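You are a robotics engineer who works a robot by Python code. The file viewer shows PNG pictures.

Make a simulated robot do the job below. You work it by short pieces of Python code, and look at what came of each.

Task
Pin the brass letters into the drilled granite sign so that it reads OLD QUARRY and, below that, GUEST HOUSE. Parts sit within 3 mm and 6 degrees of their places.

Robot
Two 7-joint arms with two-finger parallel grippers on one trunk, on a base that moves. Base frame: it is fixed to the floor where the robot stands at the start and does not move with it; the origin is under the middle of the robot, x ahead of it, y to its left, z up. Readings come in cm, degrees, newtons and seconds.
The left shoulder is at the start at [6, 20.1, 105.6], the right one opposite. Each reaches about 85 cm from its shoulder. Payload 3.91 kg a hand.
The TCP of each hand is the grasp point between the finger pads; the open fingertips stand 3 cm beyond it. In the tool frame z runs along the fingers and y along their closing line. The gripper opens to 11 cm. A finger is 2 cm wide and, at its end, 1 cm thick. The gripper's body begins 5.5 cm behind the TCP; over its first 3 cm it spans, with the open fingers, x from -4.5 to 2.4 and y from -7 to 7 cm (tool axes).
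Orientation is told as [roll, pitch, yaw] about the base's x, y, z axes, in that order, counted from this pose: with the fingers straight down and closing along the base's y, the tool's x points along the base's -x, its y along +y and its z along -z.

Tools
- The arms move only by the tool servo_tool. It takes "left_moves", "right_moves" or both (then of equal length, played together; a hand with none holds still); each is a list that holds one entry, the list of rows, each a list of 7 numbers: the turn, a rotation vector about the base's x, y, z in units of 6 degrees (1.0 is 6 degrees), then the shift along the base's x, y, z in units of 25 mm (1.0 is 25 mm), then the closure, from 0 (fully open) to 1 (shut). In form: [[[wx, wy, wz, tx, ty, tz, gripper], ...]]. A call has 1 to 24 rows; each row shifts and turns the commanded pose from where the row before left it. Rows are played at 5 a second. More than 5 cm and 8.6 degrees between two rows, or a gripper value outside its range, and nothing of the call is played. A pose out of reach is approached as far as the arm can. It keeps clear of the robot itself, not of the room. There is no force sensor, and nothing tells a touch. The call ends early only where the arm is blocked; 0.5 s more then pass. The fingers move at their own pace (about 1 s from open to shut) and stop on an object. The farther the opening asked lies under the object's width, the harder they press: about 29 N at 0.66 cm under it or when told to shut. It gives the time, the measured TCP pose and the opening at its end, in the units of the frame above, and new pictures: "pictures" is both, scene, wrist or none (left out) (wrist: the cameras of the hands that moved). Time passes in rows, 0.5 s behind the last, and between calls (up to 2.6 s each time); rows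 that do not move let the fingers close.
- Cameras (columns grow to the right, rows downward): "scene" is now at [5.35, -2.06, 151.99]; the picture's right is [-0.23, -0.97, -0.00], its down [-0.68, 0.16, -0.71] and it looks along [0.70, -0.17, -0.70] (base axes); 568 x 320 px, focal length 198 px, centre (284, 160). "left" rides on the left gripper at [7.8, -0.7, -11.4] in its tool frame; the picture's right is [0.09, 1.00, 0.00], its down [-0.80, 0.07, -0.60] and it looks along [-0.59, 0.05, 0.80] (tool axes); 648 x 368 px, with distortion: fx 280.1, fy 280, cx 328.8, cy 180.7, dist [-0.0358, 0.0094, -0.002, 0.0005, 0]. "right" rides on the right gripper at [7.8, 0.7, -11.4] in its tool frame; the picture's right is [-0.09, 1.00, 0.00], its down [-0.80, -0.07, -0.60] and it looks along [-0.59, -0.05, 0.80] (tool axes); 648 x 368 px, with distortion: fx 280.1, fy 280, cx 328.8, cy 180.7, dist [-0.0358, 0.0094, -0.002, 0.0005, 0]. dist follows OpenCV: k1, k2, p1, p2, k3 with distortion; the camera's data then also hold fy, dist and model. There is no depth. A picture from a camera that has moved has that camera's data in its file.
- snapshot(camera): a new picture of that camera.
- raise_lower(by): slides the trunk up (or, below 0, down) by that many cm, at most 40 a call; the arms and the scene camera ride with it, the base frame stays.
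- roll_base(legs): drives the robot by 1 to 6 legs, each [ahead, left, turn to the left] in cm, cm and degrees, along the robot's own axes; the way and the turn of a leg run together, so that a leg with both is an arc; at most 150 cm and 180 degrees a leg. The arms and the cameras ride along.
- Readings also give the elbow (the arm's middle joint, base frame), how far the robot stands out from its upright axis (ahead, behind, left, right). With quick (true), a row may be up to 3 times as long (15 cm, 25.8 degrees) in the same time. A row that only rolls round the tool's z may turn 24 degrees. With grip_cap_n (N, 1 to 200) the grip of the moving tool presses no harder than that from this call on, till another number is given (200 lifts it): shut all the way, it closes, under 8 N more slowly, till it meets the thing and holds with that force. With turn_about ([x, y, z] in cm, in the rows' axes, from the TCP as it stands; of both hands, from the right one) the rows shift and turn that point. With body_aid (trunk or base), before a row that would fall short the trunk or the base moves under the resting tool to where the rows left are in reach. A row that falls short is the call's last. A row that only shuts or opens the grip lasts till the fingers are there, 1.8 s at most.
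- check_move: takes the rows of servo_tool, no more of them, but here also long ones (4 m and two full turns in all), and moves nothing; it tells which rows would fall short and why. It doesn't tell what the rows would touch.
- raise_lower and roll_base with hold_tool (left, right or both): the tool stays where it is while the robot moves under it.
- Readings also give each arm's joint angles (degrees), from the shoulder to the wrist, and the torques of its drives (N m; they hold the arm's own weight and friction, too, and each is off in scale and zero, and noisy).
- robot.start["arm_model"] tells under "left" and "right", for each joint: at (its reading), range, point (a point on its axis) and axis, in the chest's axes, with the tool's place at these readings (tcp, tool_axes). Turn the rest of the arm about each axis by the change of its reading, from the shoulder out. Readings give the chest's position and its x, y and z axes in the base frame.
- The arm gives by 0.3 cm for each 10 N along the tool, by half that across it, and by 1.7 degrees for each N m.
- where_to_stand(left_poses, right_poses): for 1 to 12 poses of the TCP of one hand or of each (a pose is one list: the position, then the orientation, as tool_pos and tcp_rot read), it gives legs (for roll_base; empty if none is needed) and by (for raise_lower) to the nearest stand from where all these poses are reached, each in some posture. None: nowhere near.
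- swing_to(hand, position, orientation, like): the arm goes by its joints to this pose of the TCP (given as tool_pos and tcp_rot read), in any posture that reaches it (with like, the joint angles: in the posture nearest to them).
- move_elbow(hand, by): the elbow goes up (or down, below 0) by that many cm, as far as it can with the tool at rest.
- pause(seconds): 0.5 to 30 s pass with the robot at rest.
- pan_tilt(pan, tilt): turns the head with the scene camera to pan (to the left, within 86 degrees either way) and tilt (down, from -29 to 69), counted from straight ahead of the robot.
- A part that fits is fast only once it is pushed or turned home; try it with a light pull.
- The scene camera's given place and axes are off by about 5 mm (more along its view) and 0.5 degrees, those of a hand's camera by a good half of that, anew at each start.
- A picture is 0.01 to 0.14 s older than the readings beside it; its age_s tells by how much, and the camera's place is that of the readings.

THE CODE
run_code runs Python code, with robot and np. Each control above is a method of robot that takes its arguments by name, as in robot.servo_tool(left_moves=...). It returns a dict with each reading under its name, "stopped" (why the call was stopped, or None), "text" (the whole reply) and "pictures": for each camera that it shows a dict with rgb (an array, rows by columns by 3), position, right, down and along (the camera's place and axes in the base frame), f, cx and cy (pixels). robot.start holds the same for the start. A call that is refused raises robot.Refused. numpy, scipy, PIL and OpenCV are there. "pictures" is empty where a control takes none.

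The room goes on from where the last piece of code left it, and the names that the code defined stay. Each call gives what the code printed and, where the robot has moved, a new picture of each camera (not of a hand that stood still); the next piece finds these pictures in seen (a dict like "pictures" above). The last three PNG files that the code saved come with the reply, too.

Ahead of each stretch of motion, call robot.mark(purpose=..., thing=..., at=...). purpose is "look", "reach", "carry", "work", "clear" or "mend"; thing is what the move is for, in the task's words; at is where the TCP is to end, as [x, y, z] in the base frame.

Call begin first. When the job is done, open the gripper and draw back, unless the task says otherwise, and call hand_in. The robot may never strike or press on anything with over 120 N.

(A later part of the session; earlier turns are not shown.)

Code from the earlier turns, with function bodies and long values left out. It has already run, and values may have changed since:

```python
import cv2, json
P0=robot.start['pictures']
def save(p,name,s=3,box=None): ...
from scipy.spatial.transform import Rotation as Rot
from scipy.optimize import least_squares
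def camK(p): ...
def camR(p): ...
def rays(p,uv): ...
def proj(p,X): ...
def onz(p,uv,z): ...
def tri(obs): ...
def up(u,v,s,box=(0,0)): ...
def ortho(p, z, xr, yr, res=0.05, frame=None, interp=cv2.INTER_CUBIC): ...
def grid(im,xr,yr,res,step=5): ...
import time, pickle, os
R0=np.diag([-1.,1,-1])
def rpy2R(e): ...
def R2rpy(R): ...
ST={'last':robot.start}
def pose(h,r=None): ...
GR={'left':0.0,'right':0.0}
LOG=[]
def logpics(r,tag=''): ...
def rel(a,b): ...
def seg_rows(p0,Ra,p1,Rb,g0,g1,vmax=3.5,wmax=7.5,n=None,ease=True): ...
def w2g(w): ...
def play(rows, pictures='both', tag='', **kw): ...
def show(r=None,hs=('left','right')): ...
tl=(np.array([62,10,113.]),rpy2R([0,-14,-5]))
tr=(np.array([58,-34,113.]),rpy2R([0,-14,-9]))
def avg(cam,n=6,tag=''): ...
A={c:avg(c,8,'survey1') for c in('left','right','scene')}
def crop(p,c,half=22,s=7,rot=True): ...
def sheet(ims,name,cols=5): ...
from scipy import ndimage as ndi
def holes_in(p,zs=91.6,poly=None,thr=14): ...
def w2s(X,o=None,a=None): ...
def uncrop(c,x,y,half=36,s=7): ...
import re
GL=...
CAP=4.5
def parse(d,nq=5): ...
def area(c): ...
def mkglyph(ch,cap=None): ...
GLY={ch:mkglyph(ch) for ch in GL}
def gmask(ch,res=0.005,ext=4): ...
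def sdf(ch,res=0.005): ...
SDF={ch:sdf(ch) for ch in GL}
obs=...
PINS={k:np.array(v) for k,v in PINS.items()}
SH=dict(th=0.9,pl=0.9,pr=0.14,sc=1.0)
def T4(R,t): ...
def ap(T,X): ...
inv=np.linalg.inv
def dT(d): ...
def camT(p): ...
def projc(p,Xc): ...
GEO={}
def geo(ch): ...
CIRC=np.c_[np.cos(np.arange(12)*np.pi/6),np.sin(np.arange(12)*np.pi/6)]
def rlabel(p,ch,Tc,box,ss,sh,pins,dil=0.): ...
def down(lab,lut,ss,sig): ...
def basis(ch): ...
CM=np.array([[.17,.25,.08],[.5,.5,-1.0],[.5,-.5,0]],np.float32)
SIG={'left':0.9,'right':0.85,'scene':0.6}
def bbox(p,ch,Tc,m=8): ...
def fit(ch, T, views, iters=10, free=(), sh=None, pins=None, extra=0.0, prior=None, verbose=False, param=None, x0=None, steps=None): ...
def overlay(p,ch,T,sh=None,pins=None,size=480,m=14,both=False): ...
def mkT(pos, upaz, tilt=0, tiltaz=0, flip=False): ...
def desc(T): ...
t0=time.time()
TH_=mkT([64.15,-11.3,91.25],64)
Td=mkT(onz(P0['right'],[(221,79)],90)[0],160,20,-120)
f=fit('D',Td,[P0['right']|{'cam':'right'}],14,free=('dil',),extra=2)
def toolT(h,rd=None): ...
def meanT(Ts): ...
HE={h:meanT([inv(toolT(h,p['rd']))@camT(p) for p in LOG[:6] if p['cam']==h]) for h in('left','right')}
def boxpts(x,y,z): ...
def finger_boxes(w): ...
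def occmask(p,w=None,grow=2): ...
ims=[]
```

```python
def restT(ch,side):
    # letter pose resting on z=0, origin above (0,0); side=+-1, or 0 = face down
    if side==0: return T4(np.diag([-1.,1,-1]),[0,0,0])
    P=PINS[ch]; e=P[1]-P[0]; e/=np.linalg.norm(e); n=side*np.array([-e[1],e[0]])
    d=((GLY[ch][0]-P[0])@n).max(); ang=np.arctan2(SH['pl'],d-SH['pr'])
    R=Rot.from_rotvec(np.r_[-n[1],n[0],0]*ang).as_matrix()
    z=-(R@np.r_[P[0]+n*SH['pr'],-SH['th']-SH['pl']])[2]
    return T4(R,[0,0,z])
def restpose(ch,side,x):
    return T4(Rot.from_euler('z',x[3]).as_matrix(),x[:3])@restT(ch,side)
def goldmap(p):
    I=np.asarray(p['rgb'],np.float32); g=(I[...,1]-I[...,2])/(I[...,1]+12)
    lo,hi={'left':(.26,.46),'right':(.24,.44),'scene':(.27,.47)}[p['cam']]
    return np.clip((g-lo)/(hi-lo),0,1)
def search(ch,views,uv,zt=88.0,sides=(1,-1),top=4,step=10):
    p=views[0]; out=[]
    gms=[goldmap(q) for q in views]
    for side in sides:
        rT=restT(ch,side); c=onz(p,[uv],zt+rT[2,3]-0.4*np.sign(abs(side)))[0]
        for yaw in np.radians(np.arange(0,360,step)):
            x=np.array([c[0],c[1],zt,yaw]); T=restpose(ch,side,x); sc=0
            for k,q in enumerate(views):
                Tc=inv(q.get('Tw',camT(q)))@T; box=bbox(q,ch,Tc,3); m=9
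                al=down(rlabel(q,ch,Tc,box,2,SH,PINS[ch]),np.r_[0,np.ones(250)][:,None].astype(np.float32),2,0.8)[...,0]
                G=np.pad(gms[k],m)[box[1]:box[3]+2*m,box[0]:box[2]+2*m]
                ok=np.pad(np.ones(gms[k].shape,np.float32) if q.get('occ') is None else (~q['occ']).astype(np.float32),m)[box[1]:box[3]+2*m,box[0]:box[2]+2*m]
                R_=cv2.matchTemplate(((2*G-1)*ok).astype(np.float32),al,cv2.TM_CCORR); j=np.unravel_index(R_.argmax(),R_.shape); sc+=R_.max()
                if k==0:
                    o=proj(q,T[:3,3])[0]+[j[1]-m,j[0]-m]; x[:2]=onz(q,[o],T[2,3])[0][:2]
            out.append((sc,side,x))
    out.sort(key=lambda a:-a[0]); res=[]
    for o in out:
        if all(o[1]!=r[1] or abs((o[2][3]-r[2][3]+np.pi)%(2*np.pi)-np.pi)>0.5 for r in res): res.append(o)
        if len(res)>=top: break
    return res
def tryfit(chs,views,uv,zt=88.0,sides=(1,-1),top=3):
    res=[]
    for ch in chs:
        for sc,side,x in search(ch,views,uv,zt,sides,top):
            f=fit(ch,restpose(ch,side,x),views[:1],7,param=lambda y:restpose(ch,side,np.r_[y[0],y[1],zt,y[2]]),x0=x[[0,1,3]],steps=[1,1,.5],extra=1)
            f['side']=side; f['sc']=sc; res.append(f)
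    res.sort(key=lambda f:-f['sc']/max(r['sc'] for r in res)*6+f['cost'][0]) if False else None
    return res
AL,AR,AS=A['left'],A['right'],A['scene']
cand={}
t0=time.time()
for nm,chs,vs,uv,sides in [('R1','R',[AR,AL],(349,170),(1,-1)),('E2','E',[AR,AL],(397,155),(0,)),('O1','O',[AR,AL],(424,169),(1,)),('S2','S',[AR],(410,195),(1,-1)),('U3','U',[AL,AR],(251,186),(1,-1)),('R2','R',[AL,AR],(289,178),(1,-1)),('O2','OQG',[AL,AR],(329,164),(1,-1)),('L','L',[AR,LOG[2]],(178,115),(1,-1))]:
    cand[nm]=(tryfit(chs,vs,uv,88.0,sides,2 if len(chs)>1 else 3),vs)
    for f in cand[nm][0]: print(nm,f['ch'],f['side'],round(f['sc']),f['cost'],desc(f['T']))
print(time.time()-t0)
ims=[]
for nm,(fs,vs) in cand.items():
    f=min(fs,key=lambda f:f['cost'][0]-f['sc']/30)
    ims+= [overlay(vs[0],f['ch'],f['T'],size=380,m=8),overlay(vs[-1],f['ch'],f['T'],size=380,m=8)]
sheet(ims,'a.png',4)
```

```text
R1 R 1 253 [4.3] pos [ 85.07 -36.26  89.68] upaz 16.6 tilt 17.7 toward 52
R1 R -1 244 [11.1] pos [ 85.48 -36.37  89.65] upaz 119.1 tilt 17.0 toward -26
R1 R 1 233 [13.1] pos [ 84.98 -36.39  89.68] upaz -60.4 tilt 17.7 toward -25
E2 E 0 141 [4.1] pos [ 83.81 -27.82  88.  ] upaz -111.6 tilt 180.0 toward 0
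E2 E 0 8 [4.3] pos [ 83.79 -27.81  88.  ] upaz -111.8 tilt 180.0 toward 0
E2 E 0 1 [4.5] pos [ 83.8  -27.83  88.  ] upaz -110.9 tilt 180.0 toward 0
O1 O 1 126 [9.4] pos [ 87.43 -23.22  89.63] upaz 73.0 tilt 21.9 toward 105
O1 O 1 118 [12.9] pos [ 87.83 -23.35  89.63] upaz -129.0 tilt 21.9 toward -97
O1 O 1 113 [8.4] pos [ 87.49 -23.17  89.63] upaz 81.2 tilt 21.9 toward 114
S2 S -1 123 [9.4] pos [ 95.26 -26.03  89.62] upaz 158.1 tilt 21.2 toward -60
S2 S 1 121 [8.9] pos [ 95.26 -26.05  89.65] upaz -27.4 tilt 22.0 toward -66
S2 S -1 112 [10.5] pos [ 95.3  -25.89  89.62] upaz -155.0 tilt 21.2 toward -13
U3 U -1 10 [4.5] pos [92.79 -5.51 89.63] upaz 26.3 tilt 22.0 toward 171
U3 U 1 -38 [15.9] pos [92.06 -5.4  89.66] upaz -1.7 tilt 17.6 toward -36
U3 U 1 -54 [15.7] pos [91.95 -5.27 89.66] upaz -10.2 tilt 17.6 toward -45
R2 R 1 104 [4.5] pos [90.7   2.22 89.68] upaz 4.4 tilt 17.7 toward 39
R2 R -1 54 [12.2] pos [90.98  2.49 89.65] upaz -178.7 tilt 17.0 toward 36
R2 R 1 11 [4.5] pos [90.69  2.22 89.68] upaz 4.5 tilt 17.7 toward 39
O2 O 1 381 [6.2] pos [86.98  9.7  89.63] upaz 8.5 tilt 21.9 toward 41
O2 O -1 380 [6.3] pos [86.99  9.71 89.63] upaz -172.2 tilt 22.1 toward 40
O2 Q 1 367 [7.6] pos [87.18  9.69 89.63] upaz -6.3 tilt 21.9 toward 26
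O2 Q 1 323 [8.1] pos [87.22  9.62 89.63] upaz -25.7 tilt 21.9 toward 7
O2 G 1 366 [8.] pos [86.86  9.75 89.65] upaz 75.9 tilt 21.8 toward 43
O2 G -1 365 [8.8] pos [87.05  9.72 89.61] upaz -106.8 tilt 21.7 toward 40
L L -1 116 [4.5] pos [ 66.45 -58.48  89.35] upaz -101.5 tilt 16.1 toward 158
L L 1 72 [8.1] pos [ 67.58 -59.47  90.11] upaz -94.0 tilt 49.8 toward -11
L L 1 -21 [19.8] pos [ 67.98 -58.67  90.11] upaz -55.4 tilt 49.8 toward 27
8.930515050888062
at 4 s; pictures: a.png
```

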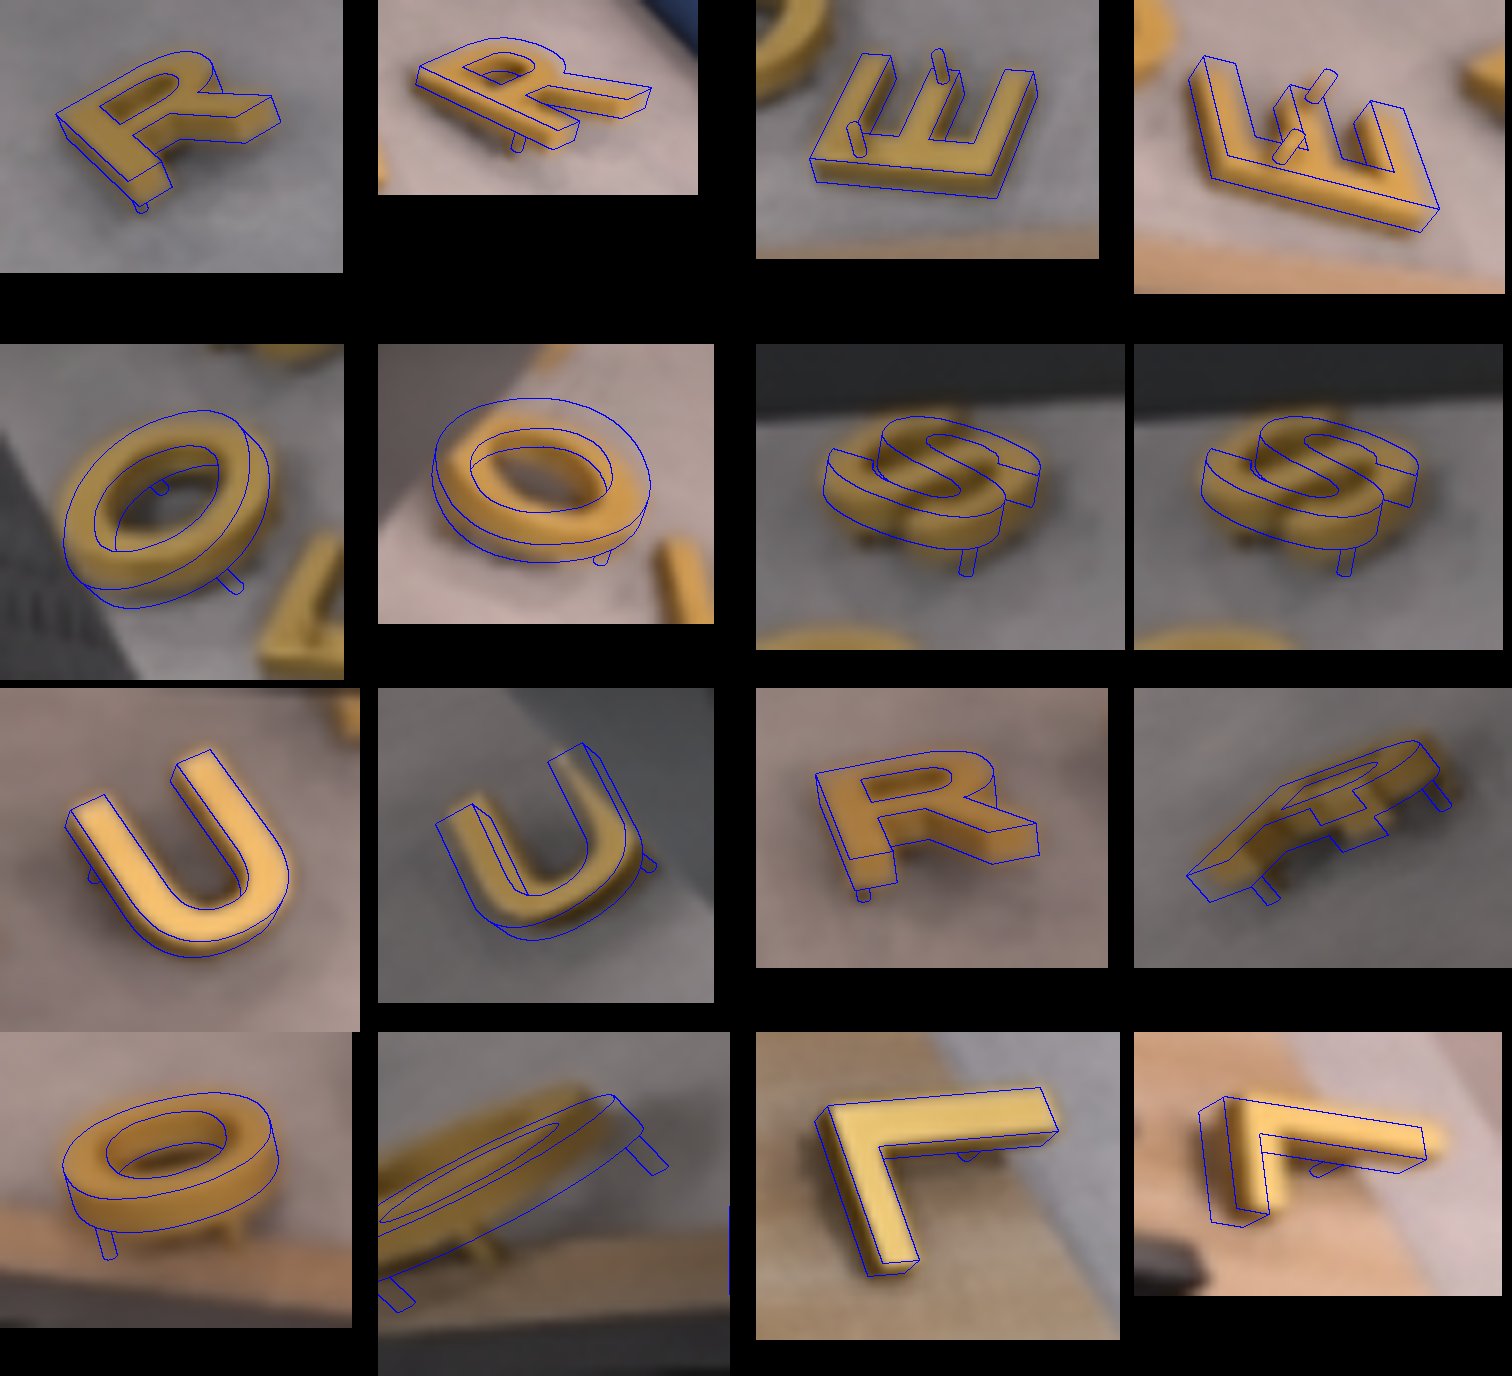

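```python
_restT=restT
def restT(ch,side):
    if side==2: return T4(np.eye(3),[0,0,SH['th']+SH['pl']])
    return _restT(ch,side)
def tryfree(chs,views,uv,zt=88.0,sides=(1,-1,2),top=4,both=False):
    res=[]
    for ch in chs:
        for sc,side,x in search(ch,views,uv,zt,sides,top):
            T=restpose(ch,side,x)
            f=fit(ch,T,views[:1],8,extra=1,prior=(T,[.5,.5,.3,.15,.15,.5]))
            f['side']=side; f['sc']=sc; res.append(f)
    res.sort(key=lambda f:f['cost'][0] if len(f['cost']) else 99)
    return res
t0=time.time()
cand2={}
for nm,chs,vs,uv,zt in [('O1','O',[AR,AL],(424,169),88),('S2','S',[AR],(410,195),88),('O2','OQ',[AL,AR],(329,164),88),('G','GQO',[AR],(490,139),88),('T','T',[AL],(398,160),88),('YA','YA',[AR,LOG[2]],(256,153),88),('U1','U',[AR],(397,25),89.3),('U2','U',[AL,LOG[1]],(425,103),88.8),('S1','S',[AR,AL],(452,68),88.8),('E1','E',[AL,LOG[1]],(522,12),88.3)]:
    cand2[nm]=(tryfree(chs,vs,uv,zt,top=6 if len(chs)==1 else 3),vs)
    for f in cand2[nm][0][:3]: print(nm,f['ch'],f['side'],round(f['sc']),f['cost'],desc(f['T']))
print(time.time()-t0)
ims=[]
for nm,(fs,vs) in cand2.items():
    f=fs[0]
    ims+= [overlay(vs[0],f['ch'],f['T'],size=380,m=8),overlay(vs[-1] if len(vs)>1 else AS,f['ch'],f['T'],size=380,m=8)]
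sheet(ims,'a.png',4)
sheet([crop(AS,c,14,18,False) for c in [(185,143),(268,119),(347,136),(274,139),(203,144)]]+[crop(LOG[1],(583,263),14,18)],'b.png',3)
```

```text
O1 O 2 204 [4.1] pos [ 87.45 -23.42  89.9 ] upaz 160.8 tilt 1.1 toward -43
O1 O 2 203 [4.1] pos [ 87.64 -23.39  89.74] upaz -15.7 tilt 0.9 toward -48
O1 O 2 196 [4.2] pos [ 87.62 -23.39  89.75] upaz -19.8 tilt 0.9 toward -54
S2 S 2 122 [4.1] pos [ 95.55 -25.88  89.42] upaz -140.3 tilt 0.4 toward -148
S2 S 2 116 [4.4] pos [ 95.65 -25.77  89.25] upaz 46.5 tilt 3.3 toward -45
S2 S 1 121 [8.7] pos [ 94.92 -26.09  89.91] upaz -25.2 tilt 23.2 toward -73
O2 O 1 381 [5.3] pos [86.51  9.69 90.09] upaz 6.2 tilt 18.8 toward 32
O2 O -1 380 [5.3] pos [86.53  9.69 90.07] upaz 176.2 tilt 18.5 toward 31
O2 O 1 343 [5.3] pos [86.79  9.68 89.83] upaz 21.5 tilt 18.7 toward 34
G Q 1 45 [7.5] pos [ 83.57 -14.1   89.64] upaz 80.9 tilt 29.5 toward -10
G G 1 50 [8.6] pos [ 83.38 -14.27  89.88] upaz 47.8 tilt 28.3 toward -8
G Q -1 47 [8.7] pos [ 83.39 -14.25  89.94] upaz 142.4 tilt 27.5 toward -10
T T -1 33 [6.7] pos [85.88 20.94 89.78] upaz 89.3 tilt 31.0 toward -5
T T 1 -15 [9.6] pos [85.82 21.73 89.93] upaz -117.0 tilt 41.6 toward -6
T T 1 14 [9.9] pos [85.23 21.08 90.41] upaz -80.0 tilt 37.7 toward -5
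YA Y -1 33 [8.] pos [ 77.2  -50.61  89.27] upaz -124.8 tilt 36.1 toward -11
YA Y -1 -10 [8.7] pos [ 76.25 -51.26  89.95] upaz -139.3 tilt 37.4 toward -8
YA A 1 -11 [9.4] pos [ 76.9  -51.32  89.63] upaz 49.1 tilt 34.4 toward 5
U1 U -1 392 [4.4] pos [ 61.48 -27.15  91.15] upaz 113.0 tilt 0.3 toward -68
U1 U 1 340 [4.4] pos [ 61.47 -27.15  91.18] upaz 113.0 tilt 0.4 toward -51
U1 U 2 417 [4.5] pos [ 61.5  -27.15  91.13] upaz 113.0 tilt 0.3 toward -70
U2 U 2 567 [3.8] pos [73.56 21.94 90.84] upaz 159.6 tilt 0.8 toward 93
U2 U 1 493 [3.8] pos [73.61 21.97 90.75] upaz 159.5 tilt 0.8 toward 120
U2 U -1 485 [3.8] pos [73.62 21.97 90.75] upaz 159.6 tilt 0.5 toward 105
S1 S 2 1121 [4.] pos [ 68.07 -20.74  91.18] upaz 116.0 tilt 8.2 toward -6
S1 S -1 1003 [4.] pos [ 68.05 -20.75  91.2 ] upaz 116.1 tilt 8.2 toward -6
S1 S -1 812 [4.] pos [ 68.1  -20.72  91.12] upaz 115.8 tilt 7.9 toward -7
E1 E 1 675 [3.1] pos [61.76 29.47 90.35] upaz -153.5 tilt 18.0 toward -127
E1 E 2 631 [3.3] pos [61.82 29.58 90.15] upaz -153.9 tilt 19.4 toward -128
E1 E 1 449 [4.] pos [61.95 29.81 89.77] upaz -154.5 tilt 20.9 toward -135
32.263413190841675
at 4 s; pictures: a.png, b.png
```

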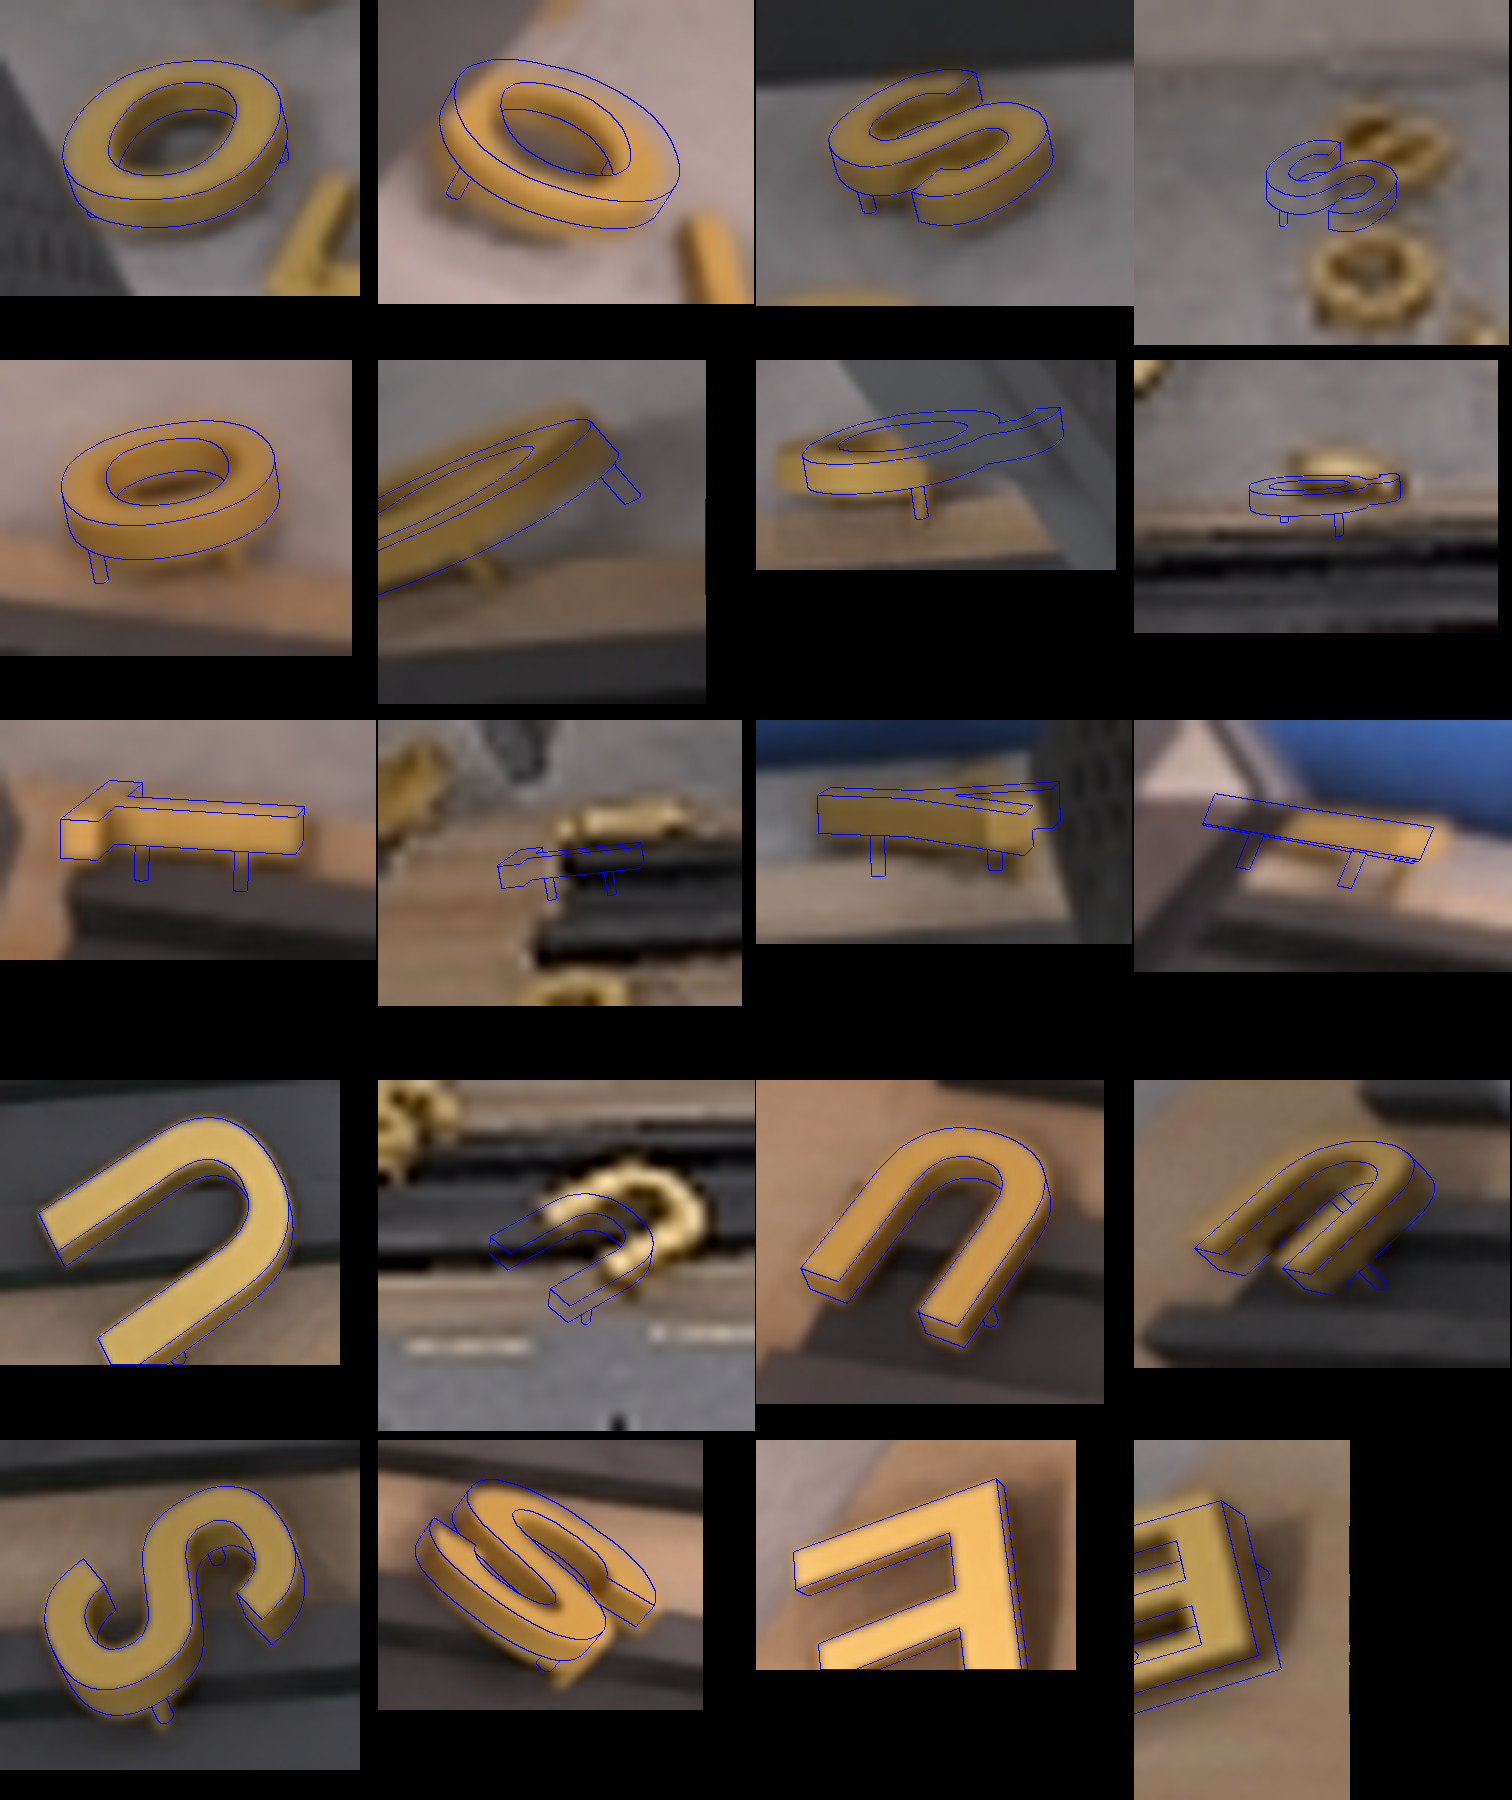

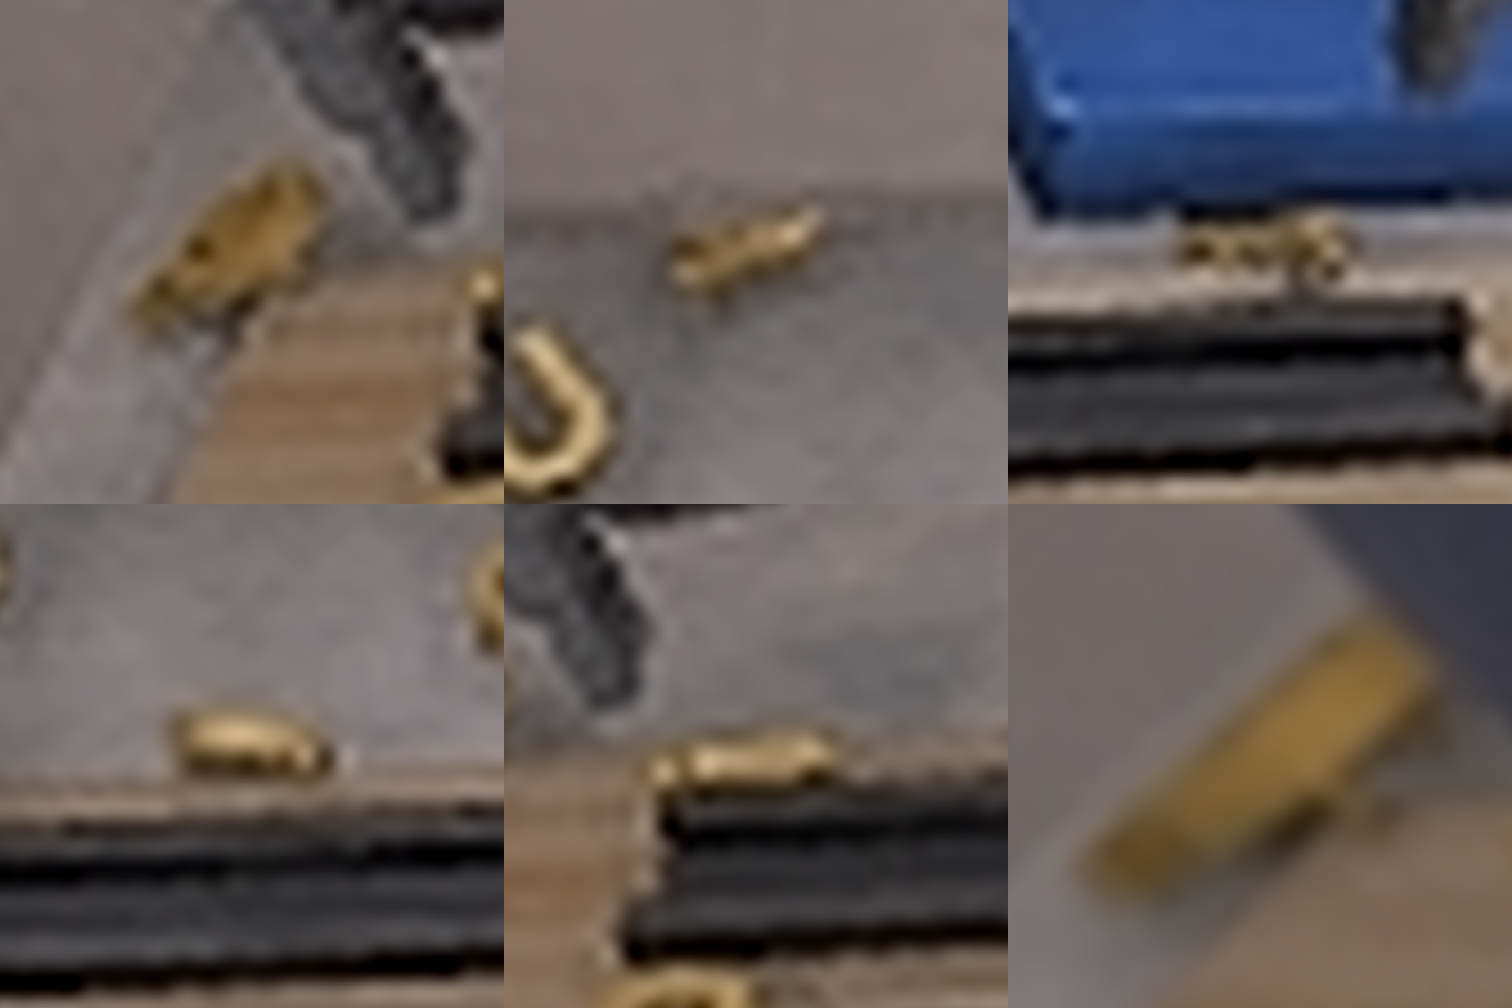

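```python
AM=robot.start['arm_model']
def fk(h,q,jac=False):
    m=AM[h]; T=np.eye(4); ax=[];pt=[]
    for i in range(7):
        a=np.array(m['axis'][i]);a=a/np.linalg.norm(a); c=np.array(m['point'][i])
        ax.append(T[:3,:3]@a); pt.append(ap(T,c))
        R=cv2.Rodrigues(a*np.radians(q[i]-m['at'][i]))[0]; T=T@T4(R,c-R@c)
    Tt=T@T4(np.array(m['tool_axes']).T,m['tcp'])
    if jac:
        ax=np.array(ax);pt=np.array(pt); return Tt,np.vstack([np.cross(ax,Tt[:3,3]-pt).T,ax.T]),pt
    return Tt
def chestT(r=None):
    r=r or ST['last']; return T4(np.array(r['chest axes']).T,r['chest position'])
def ik(h,Tw,C,q0,it=80,margin=3):
    Tc=inv(C)@Tw; q=np.array(q0,float); rg=np.array(AM[h]['range']); lo,hi=rg[:,0]+margin,rg[:,1]-margin; lo[3]=10
    for i in range(it):
        T,J,pt=fk(h,q,True); e=np.r_[Tc[:3,3]-T[:3,3],20*cv2.Rodrigues(Tc[:3,:3]@T[:3,:3].T)[0].ravel()]; J[3:]*=20
        if np.linalg.norm(e)<0.02: break
        fr=np.ones(7)
        for _ in range(3):
            Jf=J*fr; d=np.degrees(Jf.T@np.linalg.solve(Jf@Jf.T+2*np.eye(6),e)); bad=((q+d<lo)&(q<=lo+1e-6))|((q+d>hi)&(q>=hi-1e-6))
            if not bad.any(): break
            fr[bad]=0
        q=np.clip(q+d*min(1,15/max(1e-9,abs(d).max())),lo,hi)
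    return q,np.linalg.norm(e),ap(C,pt)
def st2R(sw,yaw): return Rot.from_rotvec([sw[0],sw[1],0],degrees=True).as_matrix()@Rot.from_euler('z',yaw,degrees=True).as_matrix()@R0
def R2st(R,near=0):
    z=R[:,2]; a=np.cross([0,0,-1.],z); s=np.linalg.norm(a); sw=a/max(s,1e-12)*np.degrees(np.arctan2(s,-z[2]))
    M=Rot.from_rotvec(sw,degrees=True).as_matrix().T@R@R0; yaw=np.degrees(np.arctan2(M[1,0],M[0,0]))
    return sw[:2],near+(yaw-near+180)%360-180
CMD={'left':T4(tl[1],tl[0]),'right':T4(tr[1],tr[0])}
YAW={'left':-5.,'right':-9.}
def path(h,wps,vmax=4.0,wmax=8.0,g=None,T0=None,yaw0=None,acc=1.3):
    # wps: list of (T, yaw_near or None, grip or None); one flowing path through them, corners rounded
    T0=CMD[h] if T0 is None else T0; y=YAW[h] if yaw0 is None else yaw0
    sw,y=R2st(T0[:3,:3],y); X=[np.r_[T0[:3,3],sw,y]]; G=[GR[h] if g is None else g]
    for w in wps:
        sw,y=R2st(w[0][:3,:3],y if len(w)<2 or w[1] is None else w[1]); X.append(np.r_[w[0][:3,3],sw,y]); G.append(G[-1] if len(w)<3 or w[2] is None else w[2])
    X=np.array(X); dX=np.diff(X,axis=0)
    du=np.maximum(np.maximum(np.linalg.norm(dX[:,:3],axis=1)/vmax,np.linalg.norm(dX[:,3:],axis=1)/wmax),1e-3); u=np.r_[0,np.cumsum(du)]
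    for extra in range(30):
        n=int(np.ceil(u[-1]+min(2*acc,2*np.sqrt(u[-1]*acc)*0.6)))+extra
        ta=min(2*acc,n/2); tt=np.linspace(0,n,n*20+1); v=np.minimum(1,np.minimum(tt,n-tt)/ta); s=np.r_[0,np.cumsum((v[1:]+v[:-1])/2)]; s=s/s[-1]*u[-1]
        Y=np.array([np.interp(s,u,X[:,k]) for k in range(6)]).T
        if len(wps)>1:
            Yp=np.vstack([2*Y[0]-Y[30:0:-1],Y,2*Y[-1]-Y[-2:-32:-1]]); Y=ndi.gaussian_filter1d(Yp,7,axis=0,truncate=3)[30:-30]
        Y=Y[::20]; Y[0]=X[0];Y[-1]=X[-1]; gs=[G[min(len(G)-1,max(1,np.searchsorted(u,x-1e-9)))] for x in s[::20]]
        Rs=[st2R(a[3:5],a[5]) for a in Y]
        rows=[list(rel(Rs[i],Rs[i+1])/6)+list((Y[i+1,:3]-Y[i,:3])/2.5)+[gs[i+1]] for i in range(n)]
        a=np.array(rows)
        if np.linalg.norm(a[:,:3],axis=1).max()*6<8.5 and np.linalg.norm(a[:,3:6],axis=1).max()*2.5<4.95: break
    return rows
def integ(T,rows,y=0):
    T=T.copy(); out=[]
    for r in rows:
        T=T4(Rot.from_rotvec(np.array(r[:3])*6,degrees=True).as_matrix()@T[:3,:3],T[:3,3]+np.array(r[3:6])*2.5); y=R2st(T[:3,:3],y)[1]; out.append(T)
    return out,y
def go(rows,pictures='both',tag='',**kw):
    r=play(rows,pictures,tag,**kw)
    for h,v in rows.items():
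        o,YAW[h]=integ(CMD[h],v,YAW[h]); CMD[h]=o[-1]
        e=toolT(h); print(h,'cmd',np.round(CMD[h][:3,3],2),'read-cmd',np.round(e[:3,3]-CMD[h][:3,3],2),np.round(rel(CMD[h][:3,:3],e[:3,:3]),1),'w',r[h+'_width'],'q',r[h+'_joint angles'],'t',r['t'])
    for p in ST['pics'].values():
        if p['cam']!='scene': p['occ']=occmask(p); p['cmd']=CMD[p['cam']].copy()
    return r
def chk(h,rows):
    if len(rows)>24:
        Ts,_=integ(CMD[h],rows); ii=np.unique(np.linspace(0,len(rows)-1,24).round().astype(int)); P=[CMD[h]]+[Ts[i] for i in ii]
        rows=[list(rel(a[:3,:3],b[:3,:3])/6)+list((b[:3,3]-a[:3,3])/2.5)+[0.5] for a,b in zip(P,P[1:])]
    return robot.check_move(**{h+'_moves':[[list(map(float,x)) for x in rows]]})['text']
def sync(r):
    ST['last']=r; ST['pics']=logpics(r)
    for h in CMD: CMD[h]=toolT(h); YAW[h]=R2st(CMD[h][:3,:3],YAW[h])[1]
for h in CMD:
    Tf=chestT()@fk(h,ST['last'][h+'_joint angles']); print(h,np.round(Tf[:3,3],2),ST['last'][h+'_tool_pos'],np.round(R2rpy(Tf[:3,:3]),1))
robot.mark(purpose='reach',thing='brass letter H',at=[65,-34,113])
r=robot.roll_base(legs=[[7,0,0]]); sync(r); print(r['text'])
```

```text
left [ 61.73  10.19 113.29] [61.78, 10.05, 113.13] [ -0.2 -14.3  -5. ]
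right [ 57.69 -33.85 113.25] [57.76, -33.84, 113.03] [ -0.2 -13.9  -9. ]
t: 5.1
left_tool_pos: [68.97, 10.07, 113.02]
left_tcp_rot: [-0.1, -14.0, -5.0]
left_width: 11.0
left_joint angles: [-26.2, 42.8, -13.8, 52.2, -12.5, 77.4, 11.0]
left_joint torques: [-5.1, -17.27, 1.2, -5.68, -0.02, -0.26, 0.0]
left_elbow: [33.37, 19.1, 132.3]
right_tool_pos: [64.94, -33.85, 113.0]
right_tcp_rot: [-0.2, -13.9, -8.9]
right_width: 11.0
right_joint angles: [12.5, 28.0, 15.8, 62.1, -30.0, 77.3, 10.3]
right_joint torques: [-5.51, -14.79, 2.53, -5.35, 0.03, -0.2, -0.07]
right_elbow: [28.41, -33.59, 132.19]
trunk travel left (down, up): [-50.0, 9.0]
robot x, y, heading: [7.0, 0.2, 0.1]
stands out: [65.0, 28.7, 29.4, 41.0]
chest position: [7.39, -0.03, 105.58]
chest axes: [[1.0, 0.0, -0.0031], [0.0, 1.0, 0.0007], [0.0031, -0.0007, 1.0]]
head pan, tilt: [-13.6, 44.3]
at 5 s; pictures: scene, right, left
```

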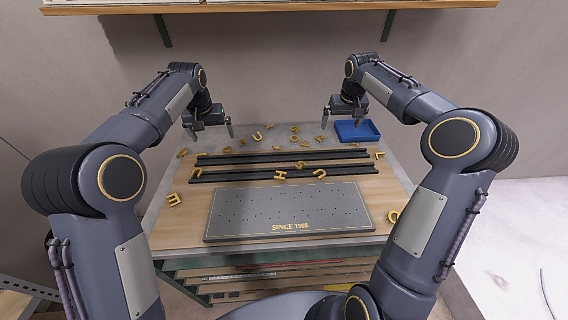

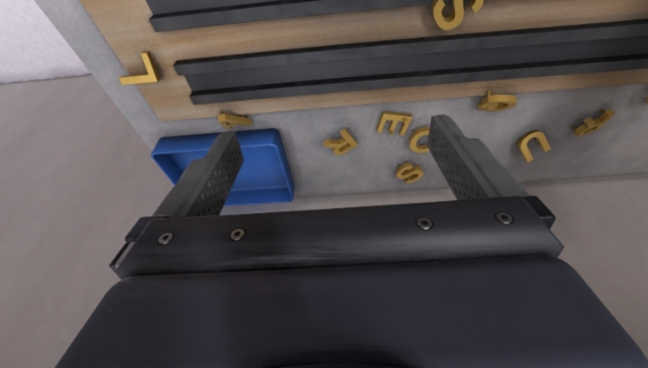

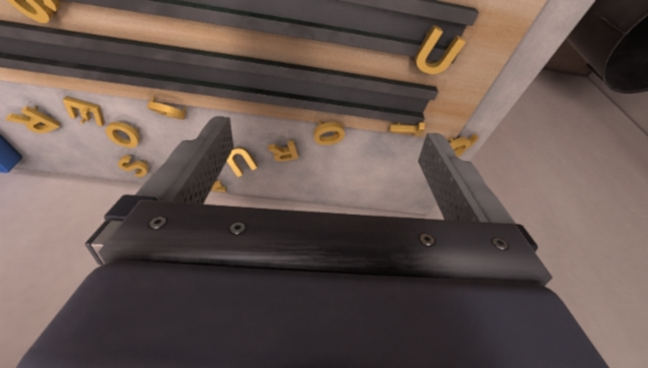

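```python
def look(cam,n=6,tag=''):
    p=avg(cam,n,tag)
    if cam!='scene': p['occ']=occmask(p); p['cmd']=CMD[cam].copy()
    return p
B2={c:look(c,8,'survey2') for c in('left','right','scene')}
def cropraw(p,c,half,s,gain=1.6):
    im=np.clip(p['rgb']*gain,0,255).astype(np.uint8)
    M=np.array([[s,0,s*(half-c[0])],[0,s,s*(half-c[1])]],float)
    return cv2.warpAffine(im,M,(2*half*s,2*half*s),flags=cv2.INTER_CUBIC)
sheet([cropraw(B2['right'],(232,148),25,12),cropraw(B2['right'],(438,132),25,12),cropraw(B2['left'],(224,134),25,12),cropraw(B2['left'],(428,149),25,12),cropraw(LOG[1],(232,148),25,12,1.3),cropraw(LOG[1],(438,132),25,12,1.3)],'a.png',2)
sheet([crop(B2['right'],c,22,9) for c in [(234,120),(496,101),(410,172)]]+[crop(B2['left'],c,22,9) for c in [(167,107),(407,128),(461,145),(329,133),(133,166),(217,186)]],'b.png',3)
```

```text
at 5 s; pictures: a.png, b.png
```

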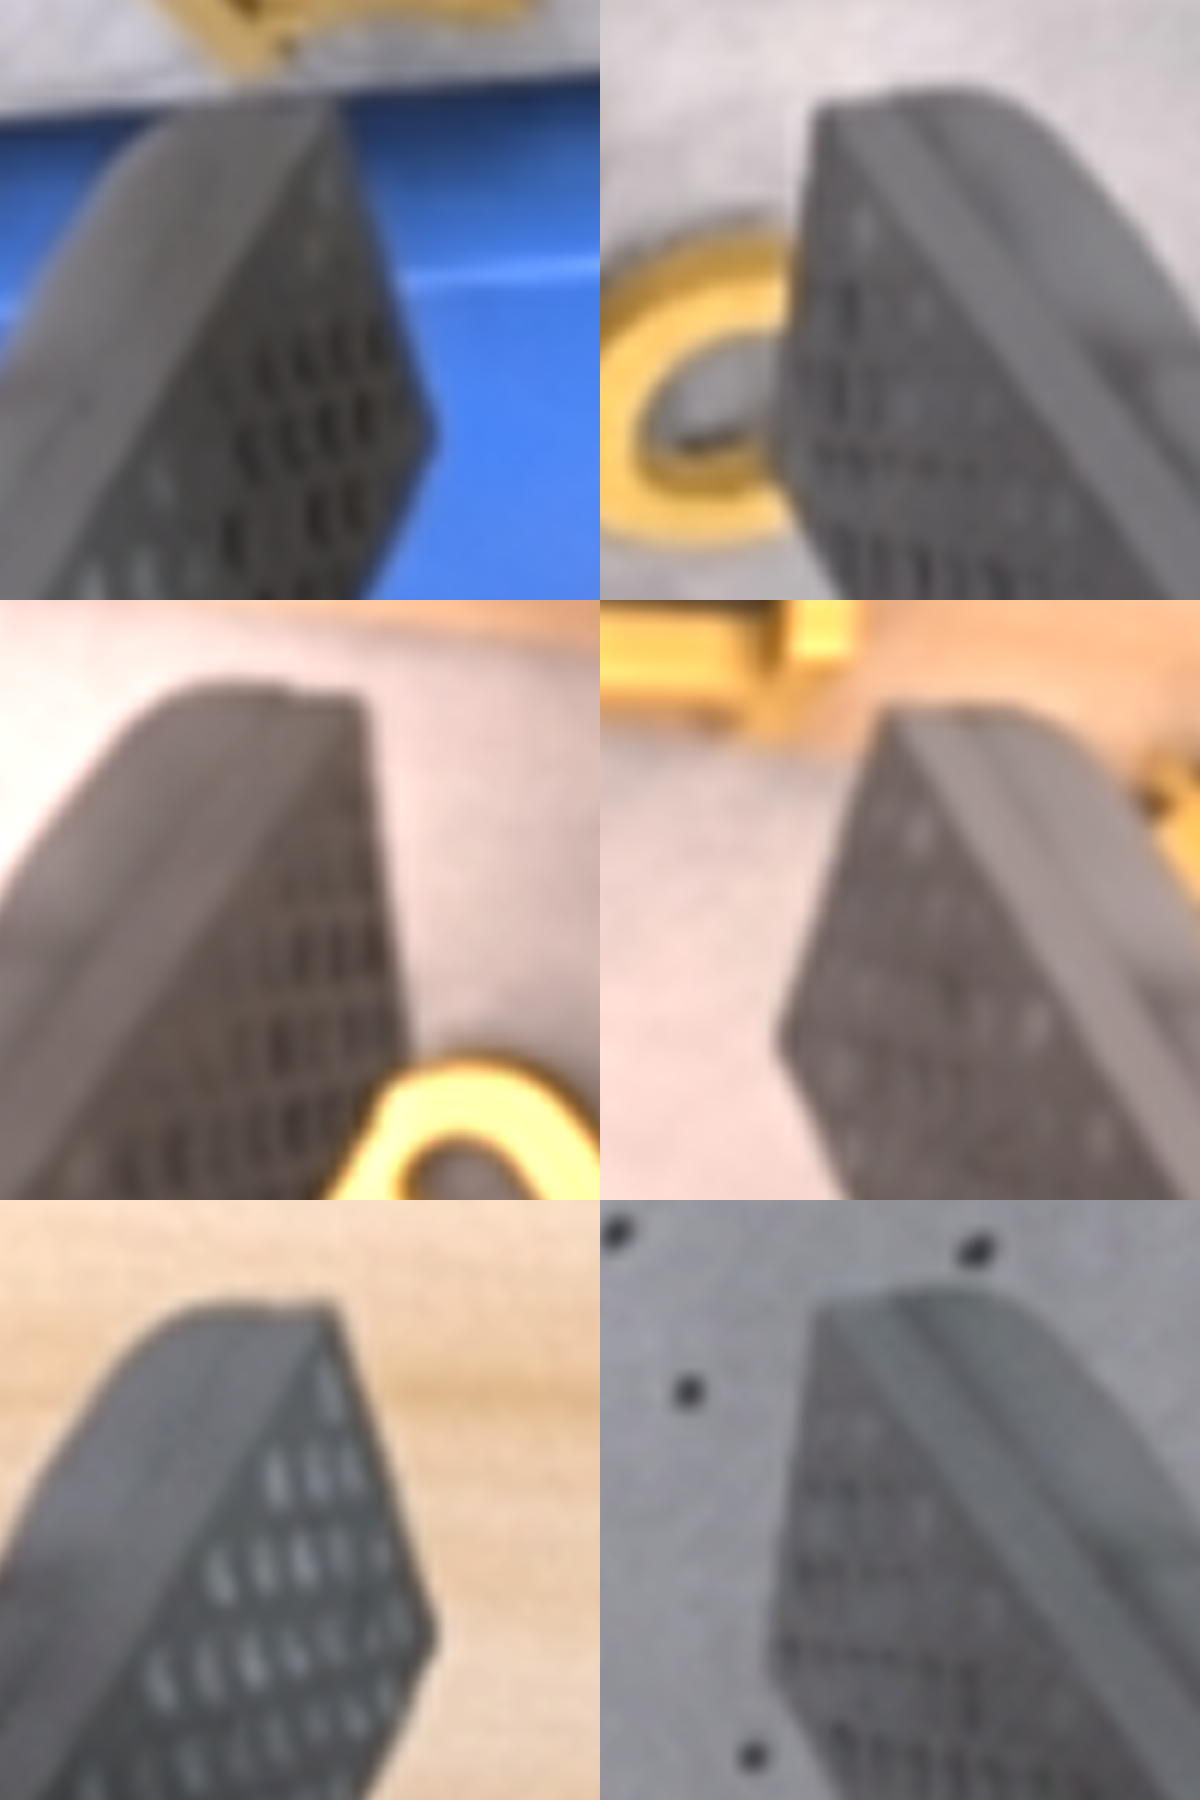

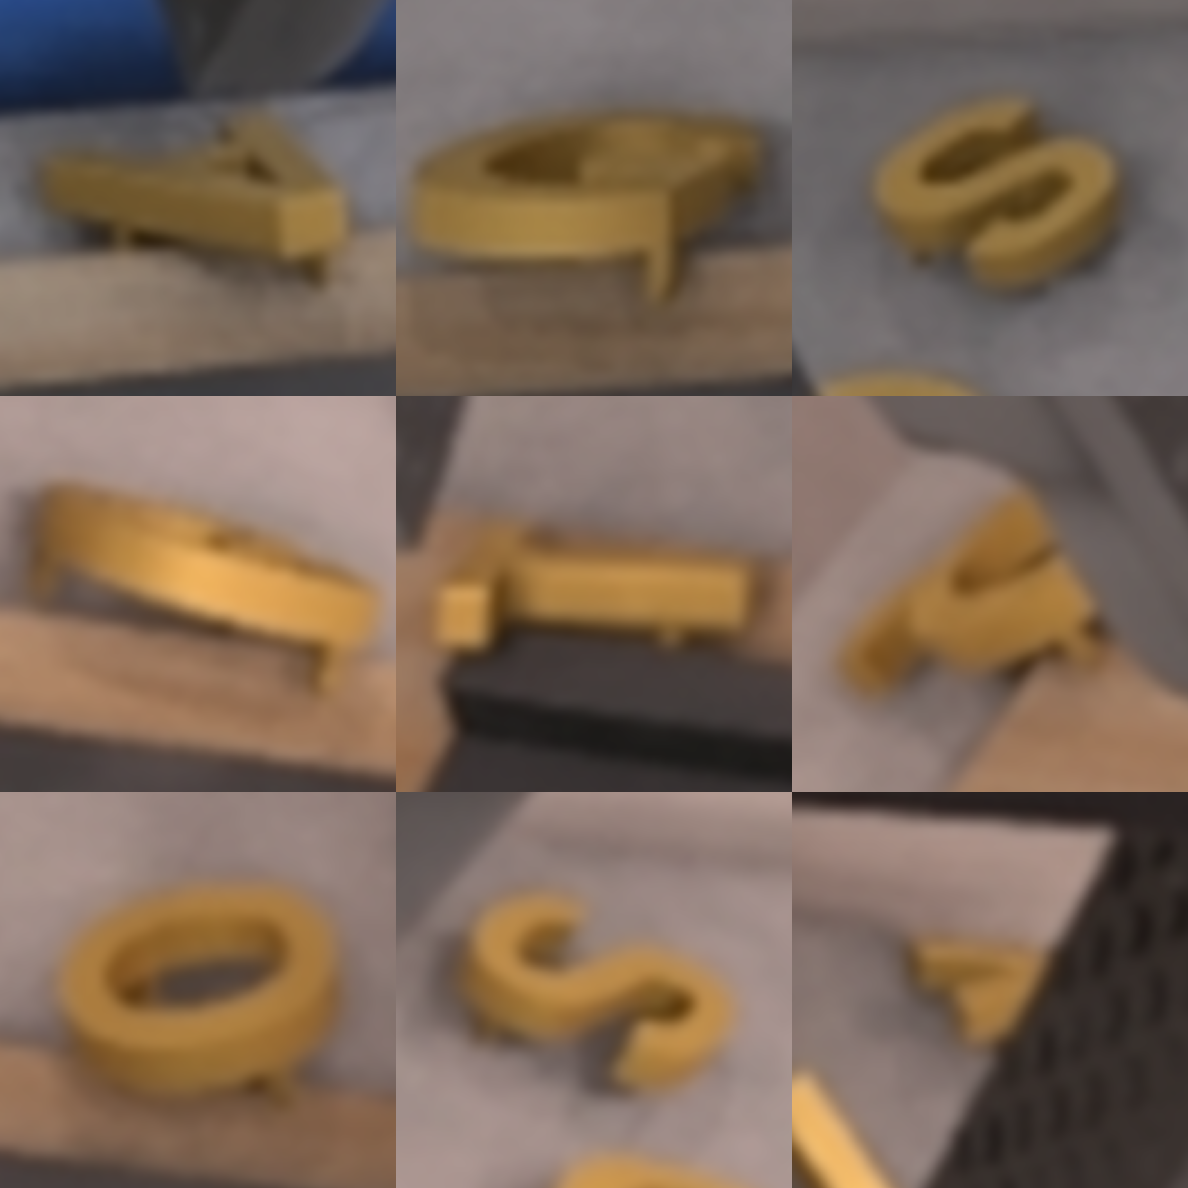

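```python
FC={'right':np.array([(234.9,131.6),(243.75,159.4),(430.9,115.6),(427.3,146.2)]),'left':np.array([(229.7,116.7),(233.3,147.5),(426.3,132.75),(417.7,160.8)])}
FX=np.array([(1,-5.5,2.98),(-1,-5.5,2.98),(1,5.5,2.98),(-1,5.5,2.98)])
HE0={h:meanT([inv(toolT(h,p['rd']))@camT(p) for p in LOG if p['cam']==h]) for h in('left','right')}
DC={}
for h in HE0:
    p=B2[h]
    def res(d): return np.r_[((projc(p,ap(inv(HE0[h]@dT(d)),FX))-FC[h])/0.4).ravel(),d[:3]/0.3,d[3:]/np.radians(0.3)]
    s=least_squares(res,np.zeros(6)); DC[h]=dT(s.x); HE[h]=HE0[h]@DC[h]
    print(h,np.round(s.x[:3],2),np.round(np.degrees(s.x[3:]),2),np.round(s.fun[:8]*.4,2),np.round(HE[h][:3,3],2))
def setTw():
    for p in LOG:
        if p['cam']!='scene': p['Tw']=camT(p)@DC[p['cam']]
setTw()
def pw(p):
    T=p.get('Tw',camT(p)); return dict(p,position=T[:3,3],right=T[:3,0],down=T[:3,1],along=T[:3,2])
LET={}
f=fit('H',TH_,[AL,AR],10,extra=1.5); print('H',desc(f['T']),f['cost']); LET['H']=f['T']
for c in (AL,AR): f=fit('H',TH_,[c],10,extra=1.5); print('H',desc(f['T']),f['cost'])
for nm,cd in list(cand.items())+list(cand2.items()):
    f=min(cd[0],key=lambda f:f['cost'][0]); LET[nm]=f['T']
LET['D']=mkT([37.31,-44.78,90.74],149.4,17.3,-172)
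def graspT(mode,off=0.,depth=0.65,lean=0.,flip=False,ctr=0.):
    # tool pose in the letter's frame. mode: azimuth (deg, letter frame) of the closing axis; off: shift of the pad across it; ctr: along it
    a=np.radians(mode+(180 if flip else 0)); y=np.array([np.cos(a),np.sin(a),0]); z=np.array([0,0,-1.]); x=np.cross(y,z)
    a0=np.radians(mode); c=ctr*np.array([np.cos(a0),np.sin(a0),0])+off*np.array([-np.sin(a0),np.cos(a0),0])
    R=Rot.from_rotvec(np.array([np.cos(a0),np.sin(a0),0])*lean,degrees=True).as_matrix()@np.c_[x,y,z]
    tip=c+[0,0,-depth+abs(np.sin(np.radians(lean)))*1.0]
    return T4(R,tip-3*R[:,2])
def back(T,d): return T@T4(np.eye(3),[0,0,-d])
def upz(T,d): return T4(np.eye(3),[0,0,d])@T
def info(T): 
    sw,y=R2st(T[:3,:3]); return '%s swing %s yaw %.1f'%(np.round(T[:3,3],2),np.round(sw,1),y)
for fl in(False,True): print(info(LET['H']@graspT(0,flip=fl)))
```

```text
left [-0.02  0.16  0.16] [-0.2  -0.02  0.07] [-0.13 -0.47  0.41  0.5   0.36 -0.77 -0.66  0.84] [  7.72  -0.64 -11.32]
right [-0.22  0.02 -0.  ] [-0.2  -0.1  -0.11] [-0.1  -0.82  0.36  0.96  0.22 -0.59 -0.51  0.55] [  7.72   0.48 -11.42]
H pos [ 64.4  -11.54  91.07] upaz 64.5 tilt 1.5 toward -162 [7.4 5.6]
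H pos [ 64.33 -11.32  91.35] upaz 65.0 tilt 1.8 toward -128 [6.8]
H pos [ 64.48 -11.44  90.84] upaz 64.7 tilt 2.3 toward -136 [4.8]
[ 64.34 -11.56  93.42] swing [ 0.5 -1.4] yaw -115.5
[ 64.34 -11.56  93.42] swing [ 0.5 -1.4] yaw 64.5
at 5 s; pictures: none, as the robot has not moved
```

```python
Gl=graspT(0,flip=True); Tg=LET['H']@Gl
Tg=T4(st2R([0,0],64.5),Tg[:3,3])
rows=path('right',[(upz(Tg,5),64.5,w2g(6.5))]); print(len(rows),chk('right',rows))
robot.mark(purpose='reach',thing='brass letter H',at=list(np.round(Tg[:3,3],1)))
r=go({'right':rows},tag='preH')
def look(cam,n=6,tag=''):
    p=avg(cam,n,tag)
    if cam!='scene': p['occ']=occmask(p); p['cmd']=CMD[cam].copy(); p['Tw']=camT(p)@DC[cam]
    return p
p=look('right',6,'preH'); preH=p
f=fit('H',LET['H'],[p],12,extra=3,free=('th','dil')); print(desc(f['T']),f['cost'],f['sh'],f['dil'],np.round(f['sd'],3))
sheet([overlay(p,'H',f['T'],f['sh'],size=750,both=True)],'a.png')
```

```text
12 every row is in reach
right cmd [ 64.34 -11.56  98.42] read-cmd [-0.12 -0.03  0.03] [0.1 0.2 0.1] w 6.5 q [0.5, 49.1, 26.8, 69.2, -40.0, 76.7, -32.0] t 8.3
pos [ 64.35 -11.71  91.21] upaz 64.0 tilt 3.3 toward -145 [7.1] {'th': np.float64(0.9205295698383823), 'pl': 0.9, 'pr': 0.14, 'sc': 1.0} -0.009576696707250828 [0.003 0.004 0.01  0.004 0.006 0.001 0.029 0.002]
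at 8 s; pictures: scene, right, a.png
```

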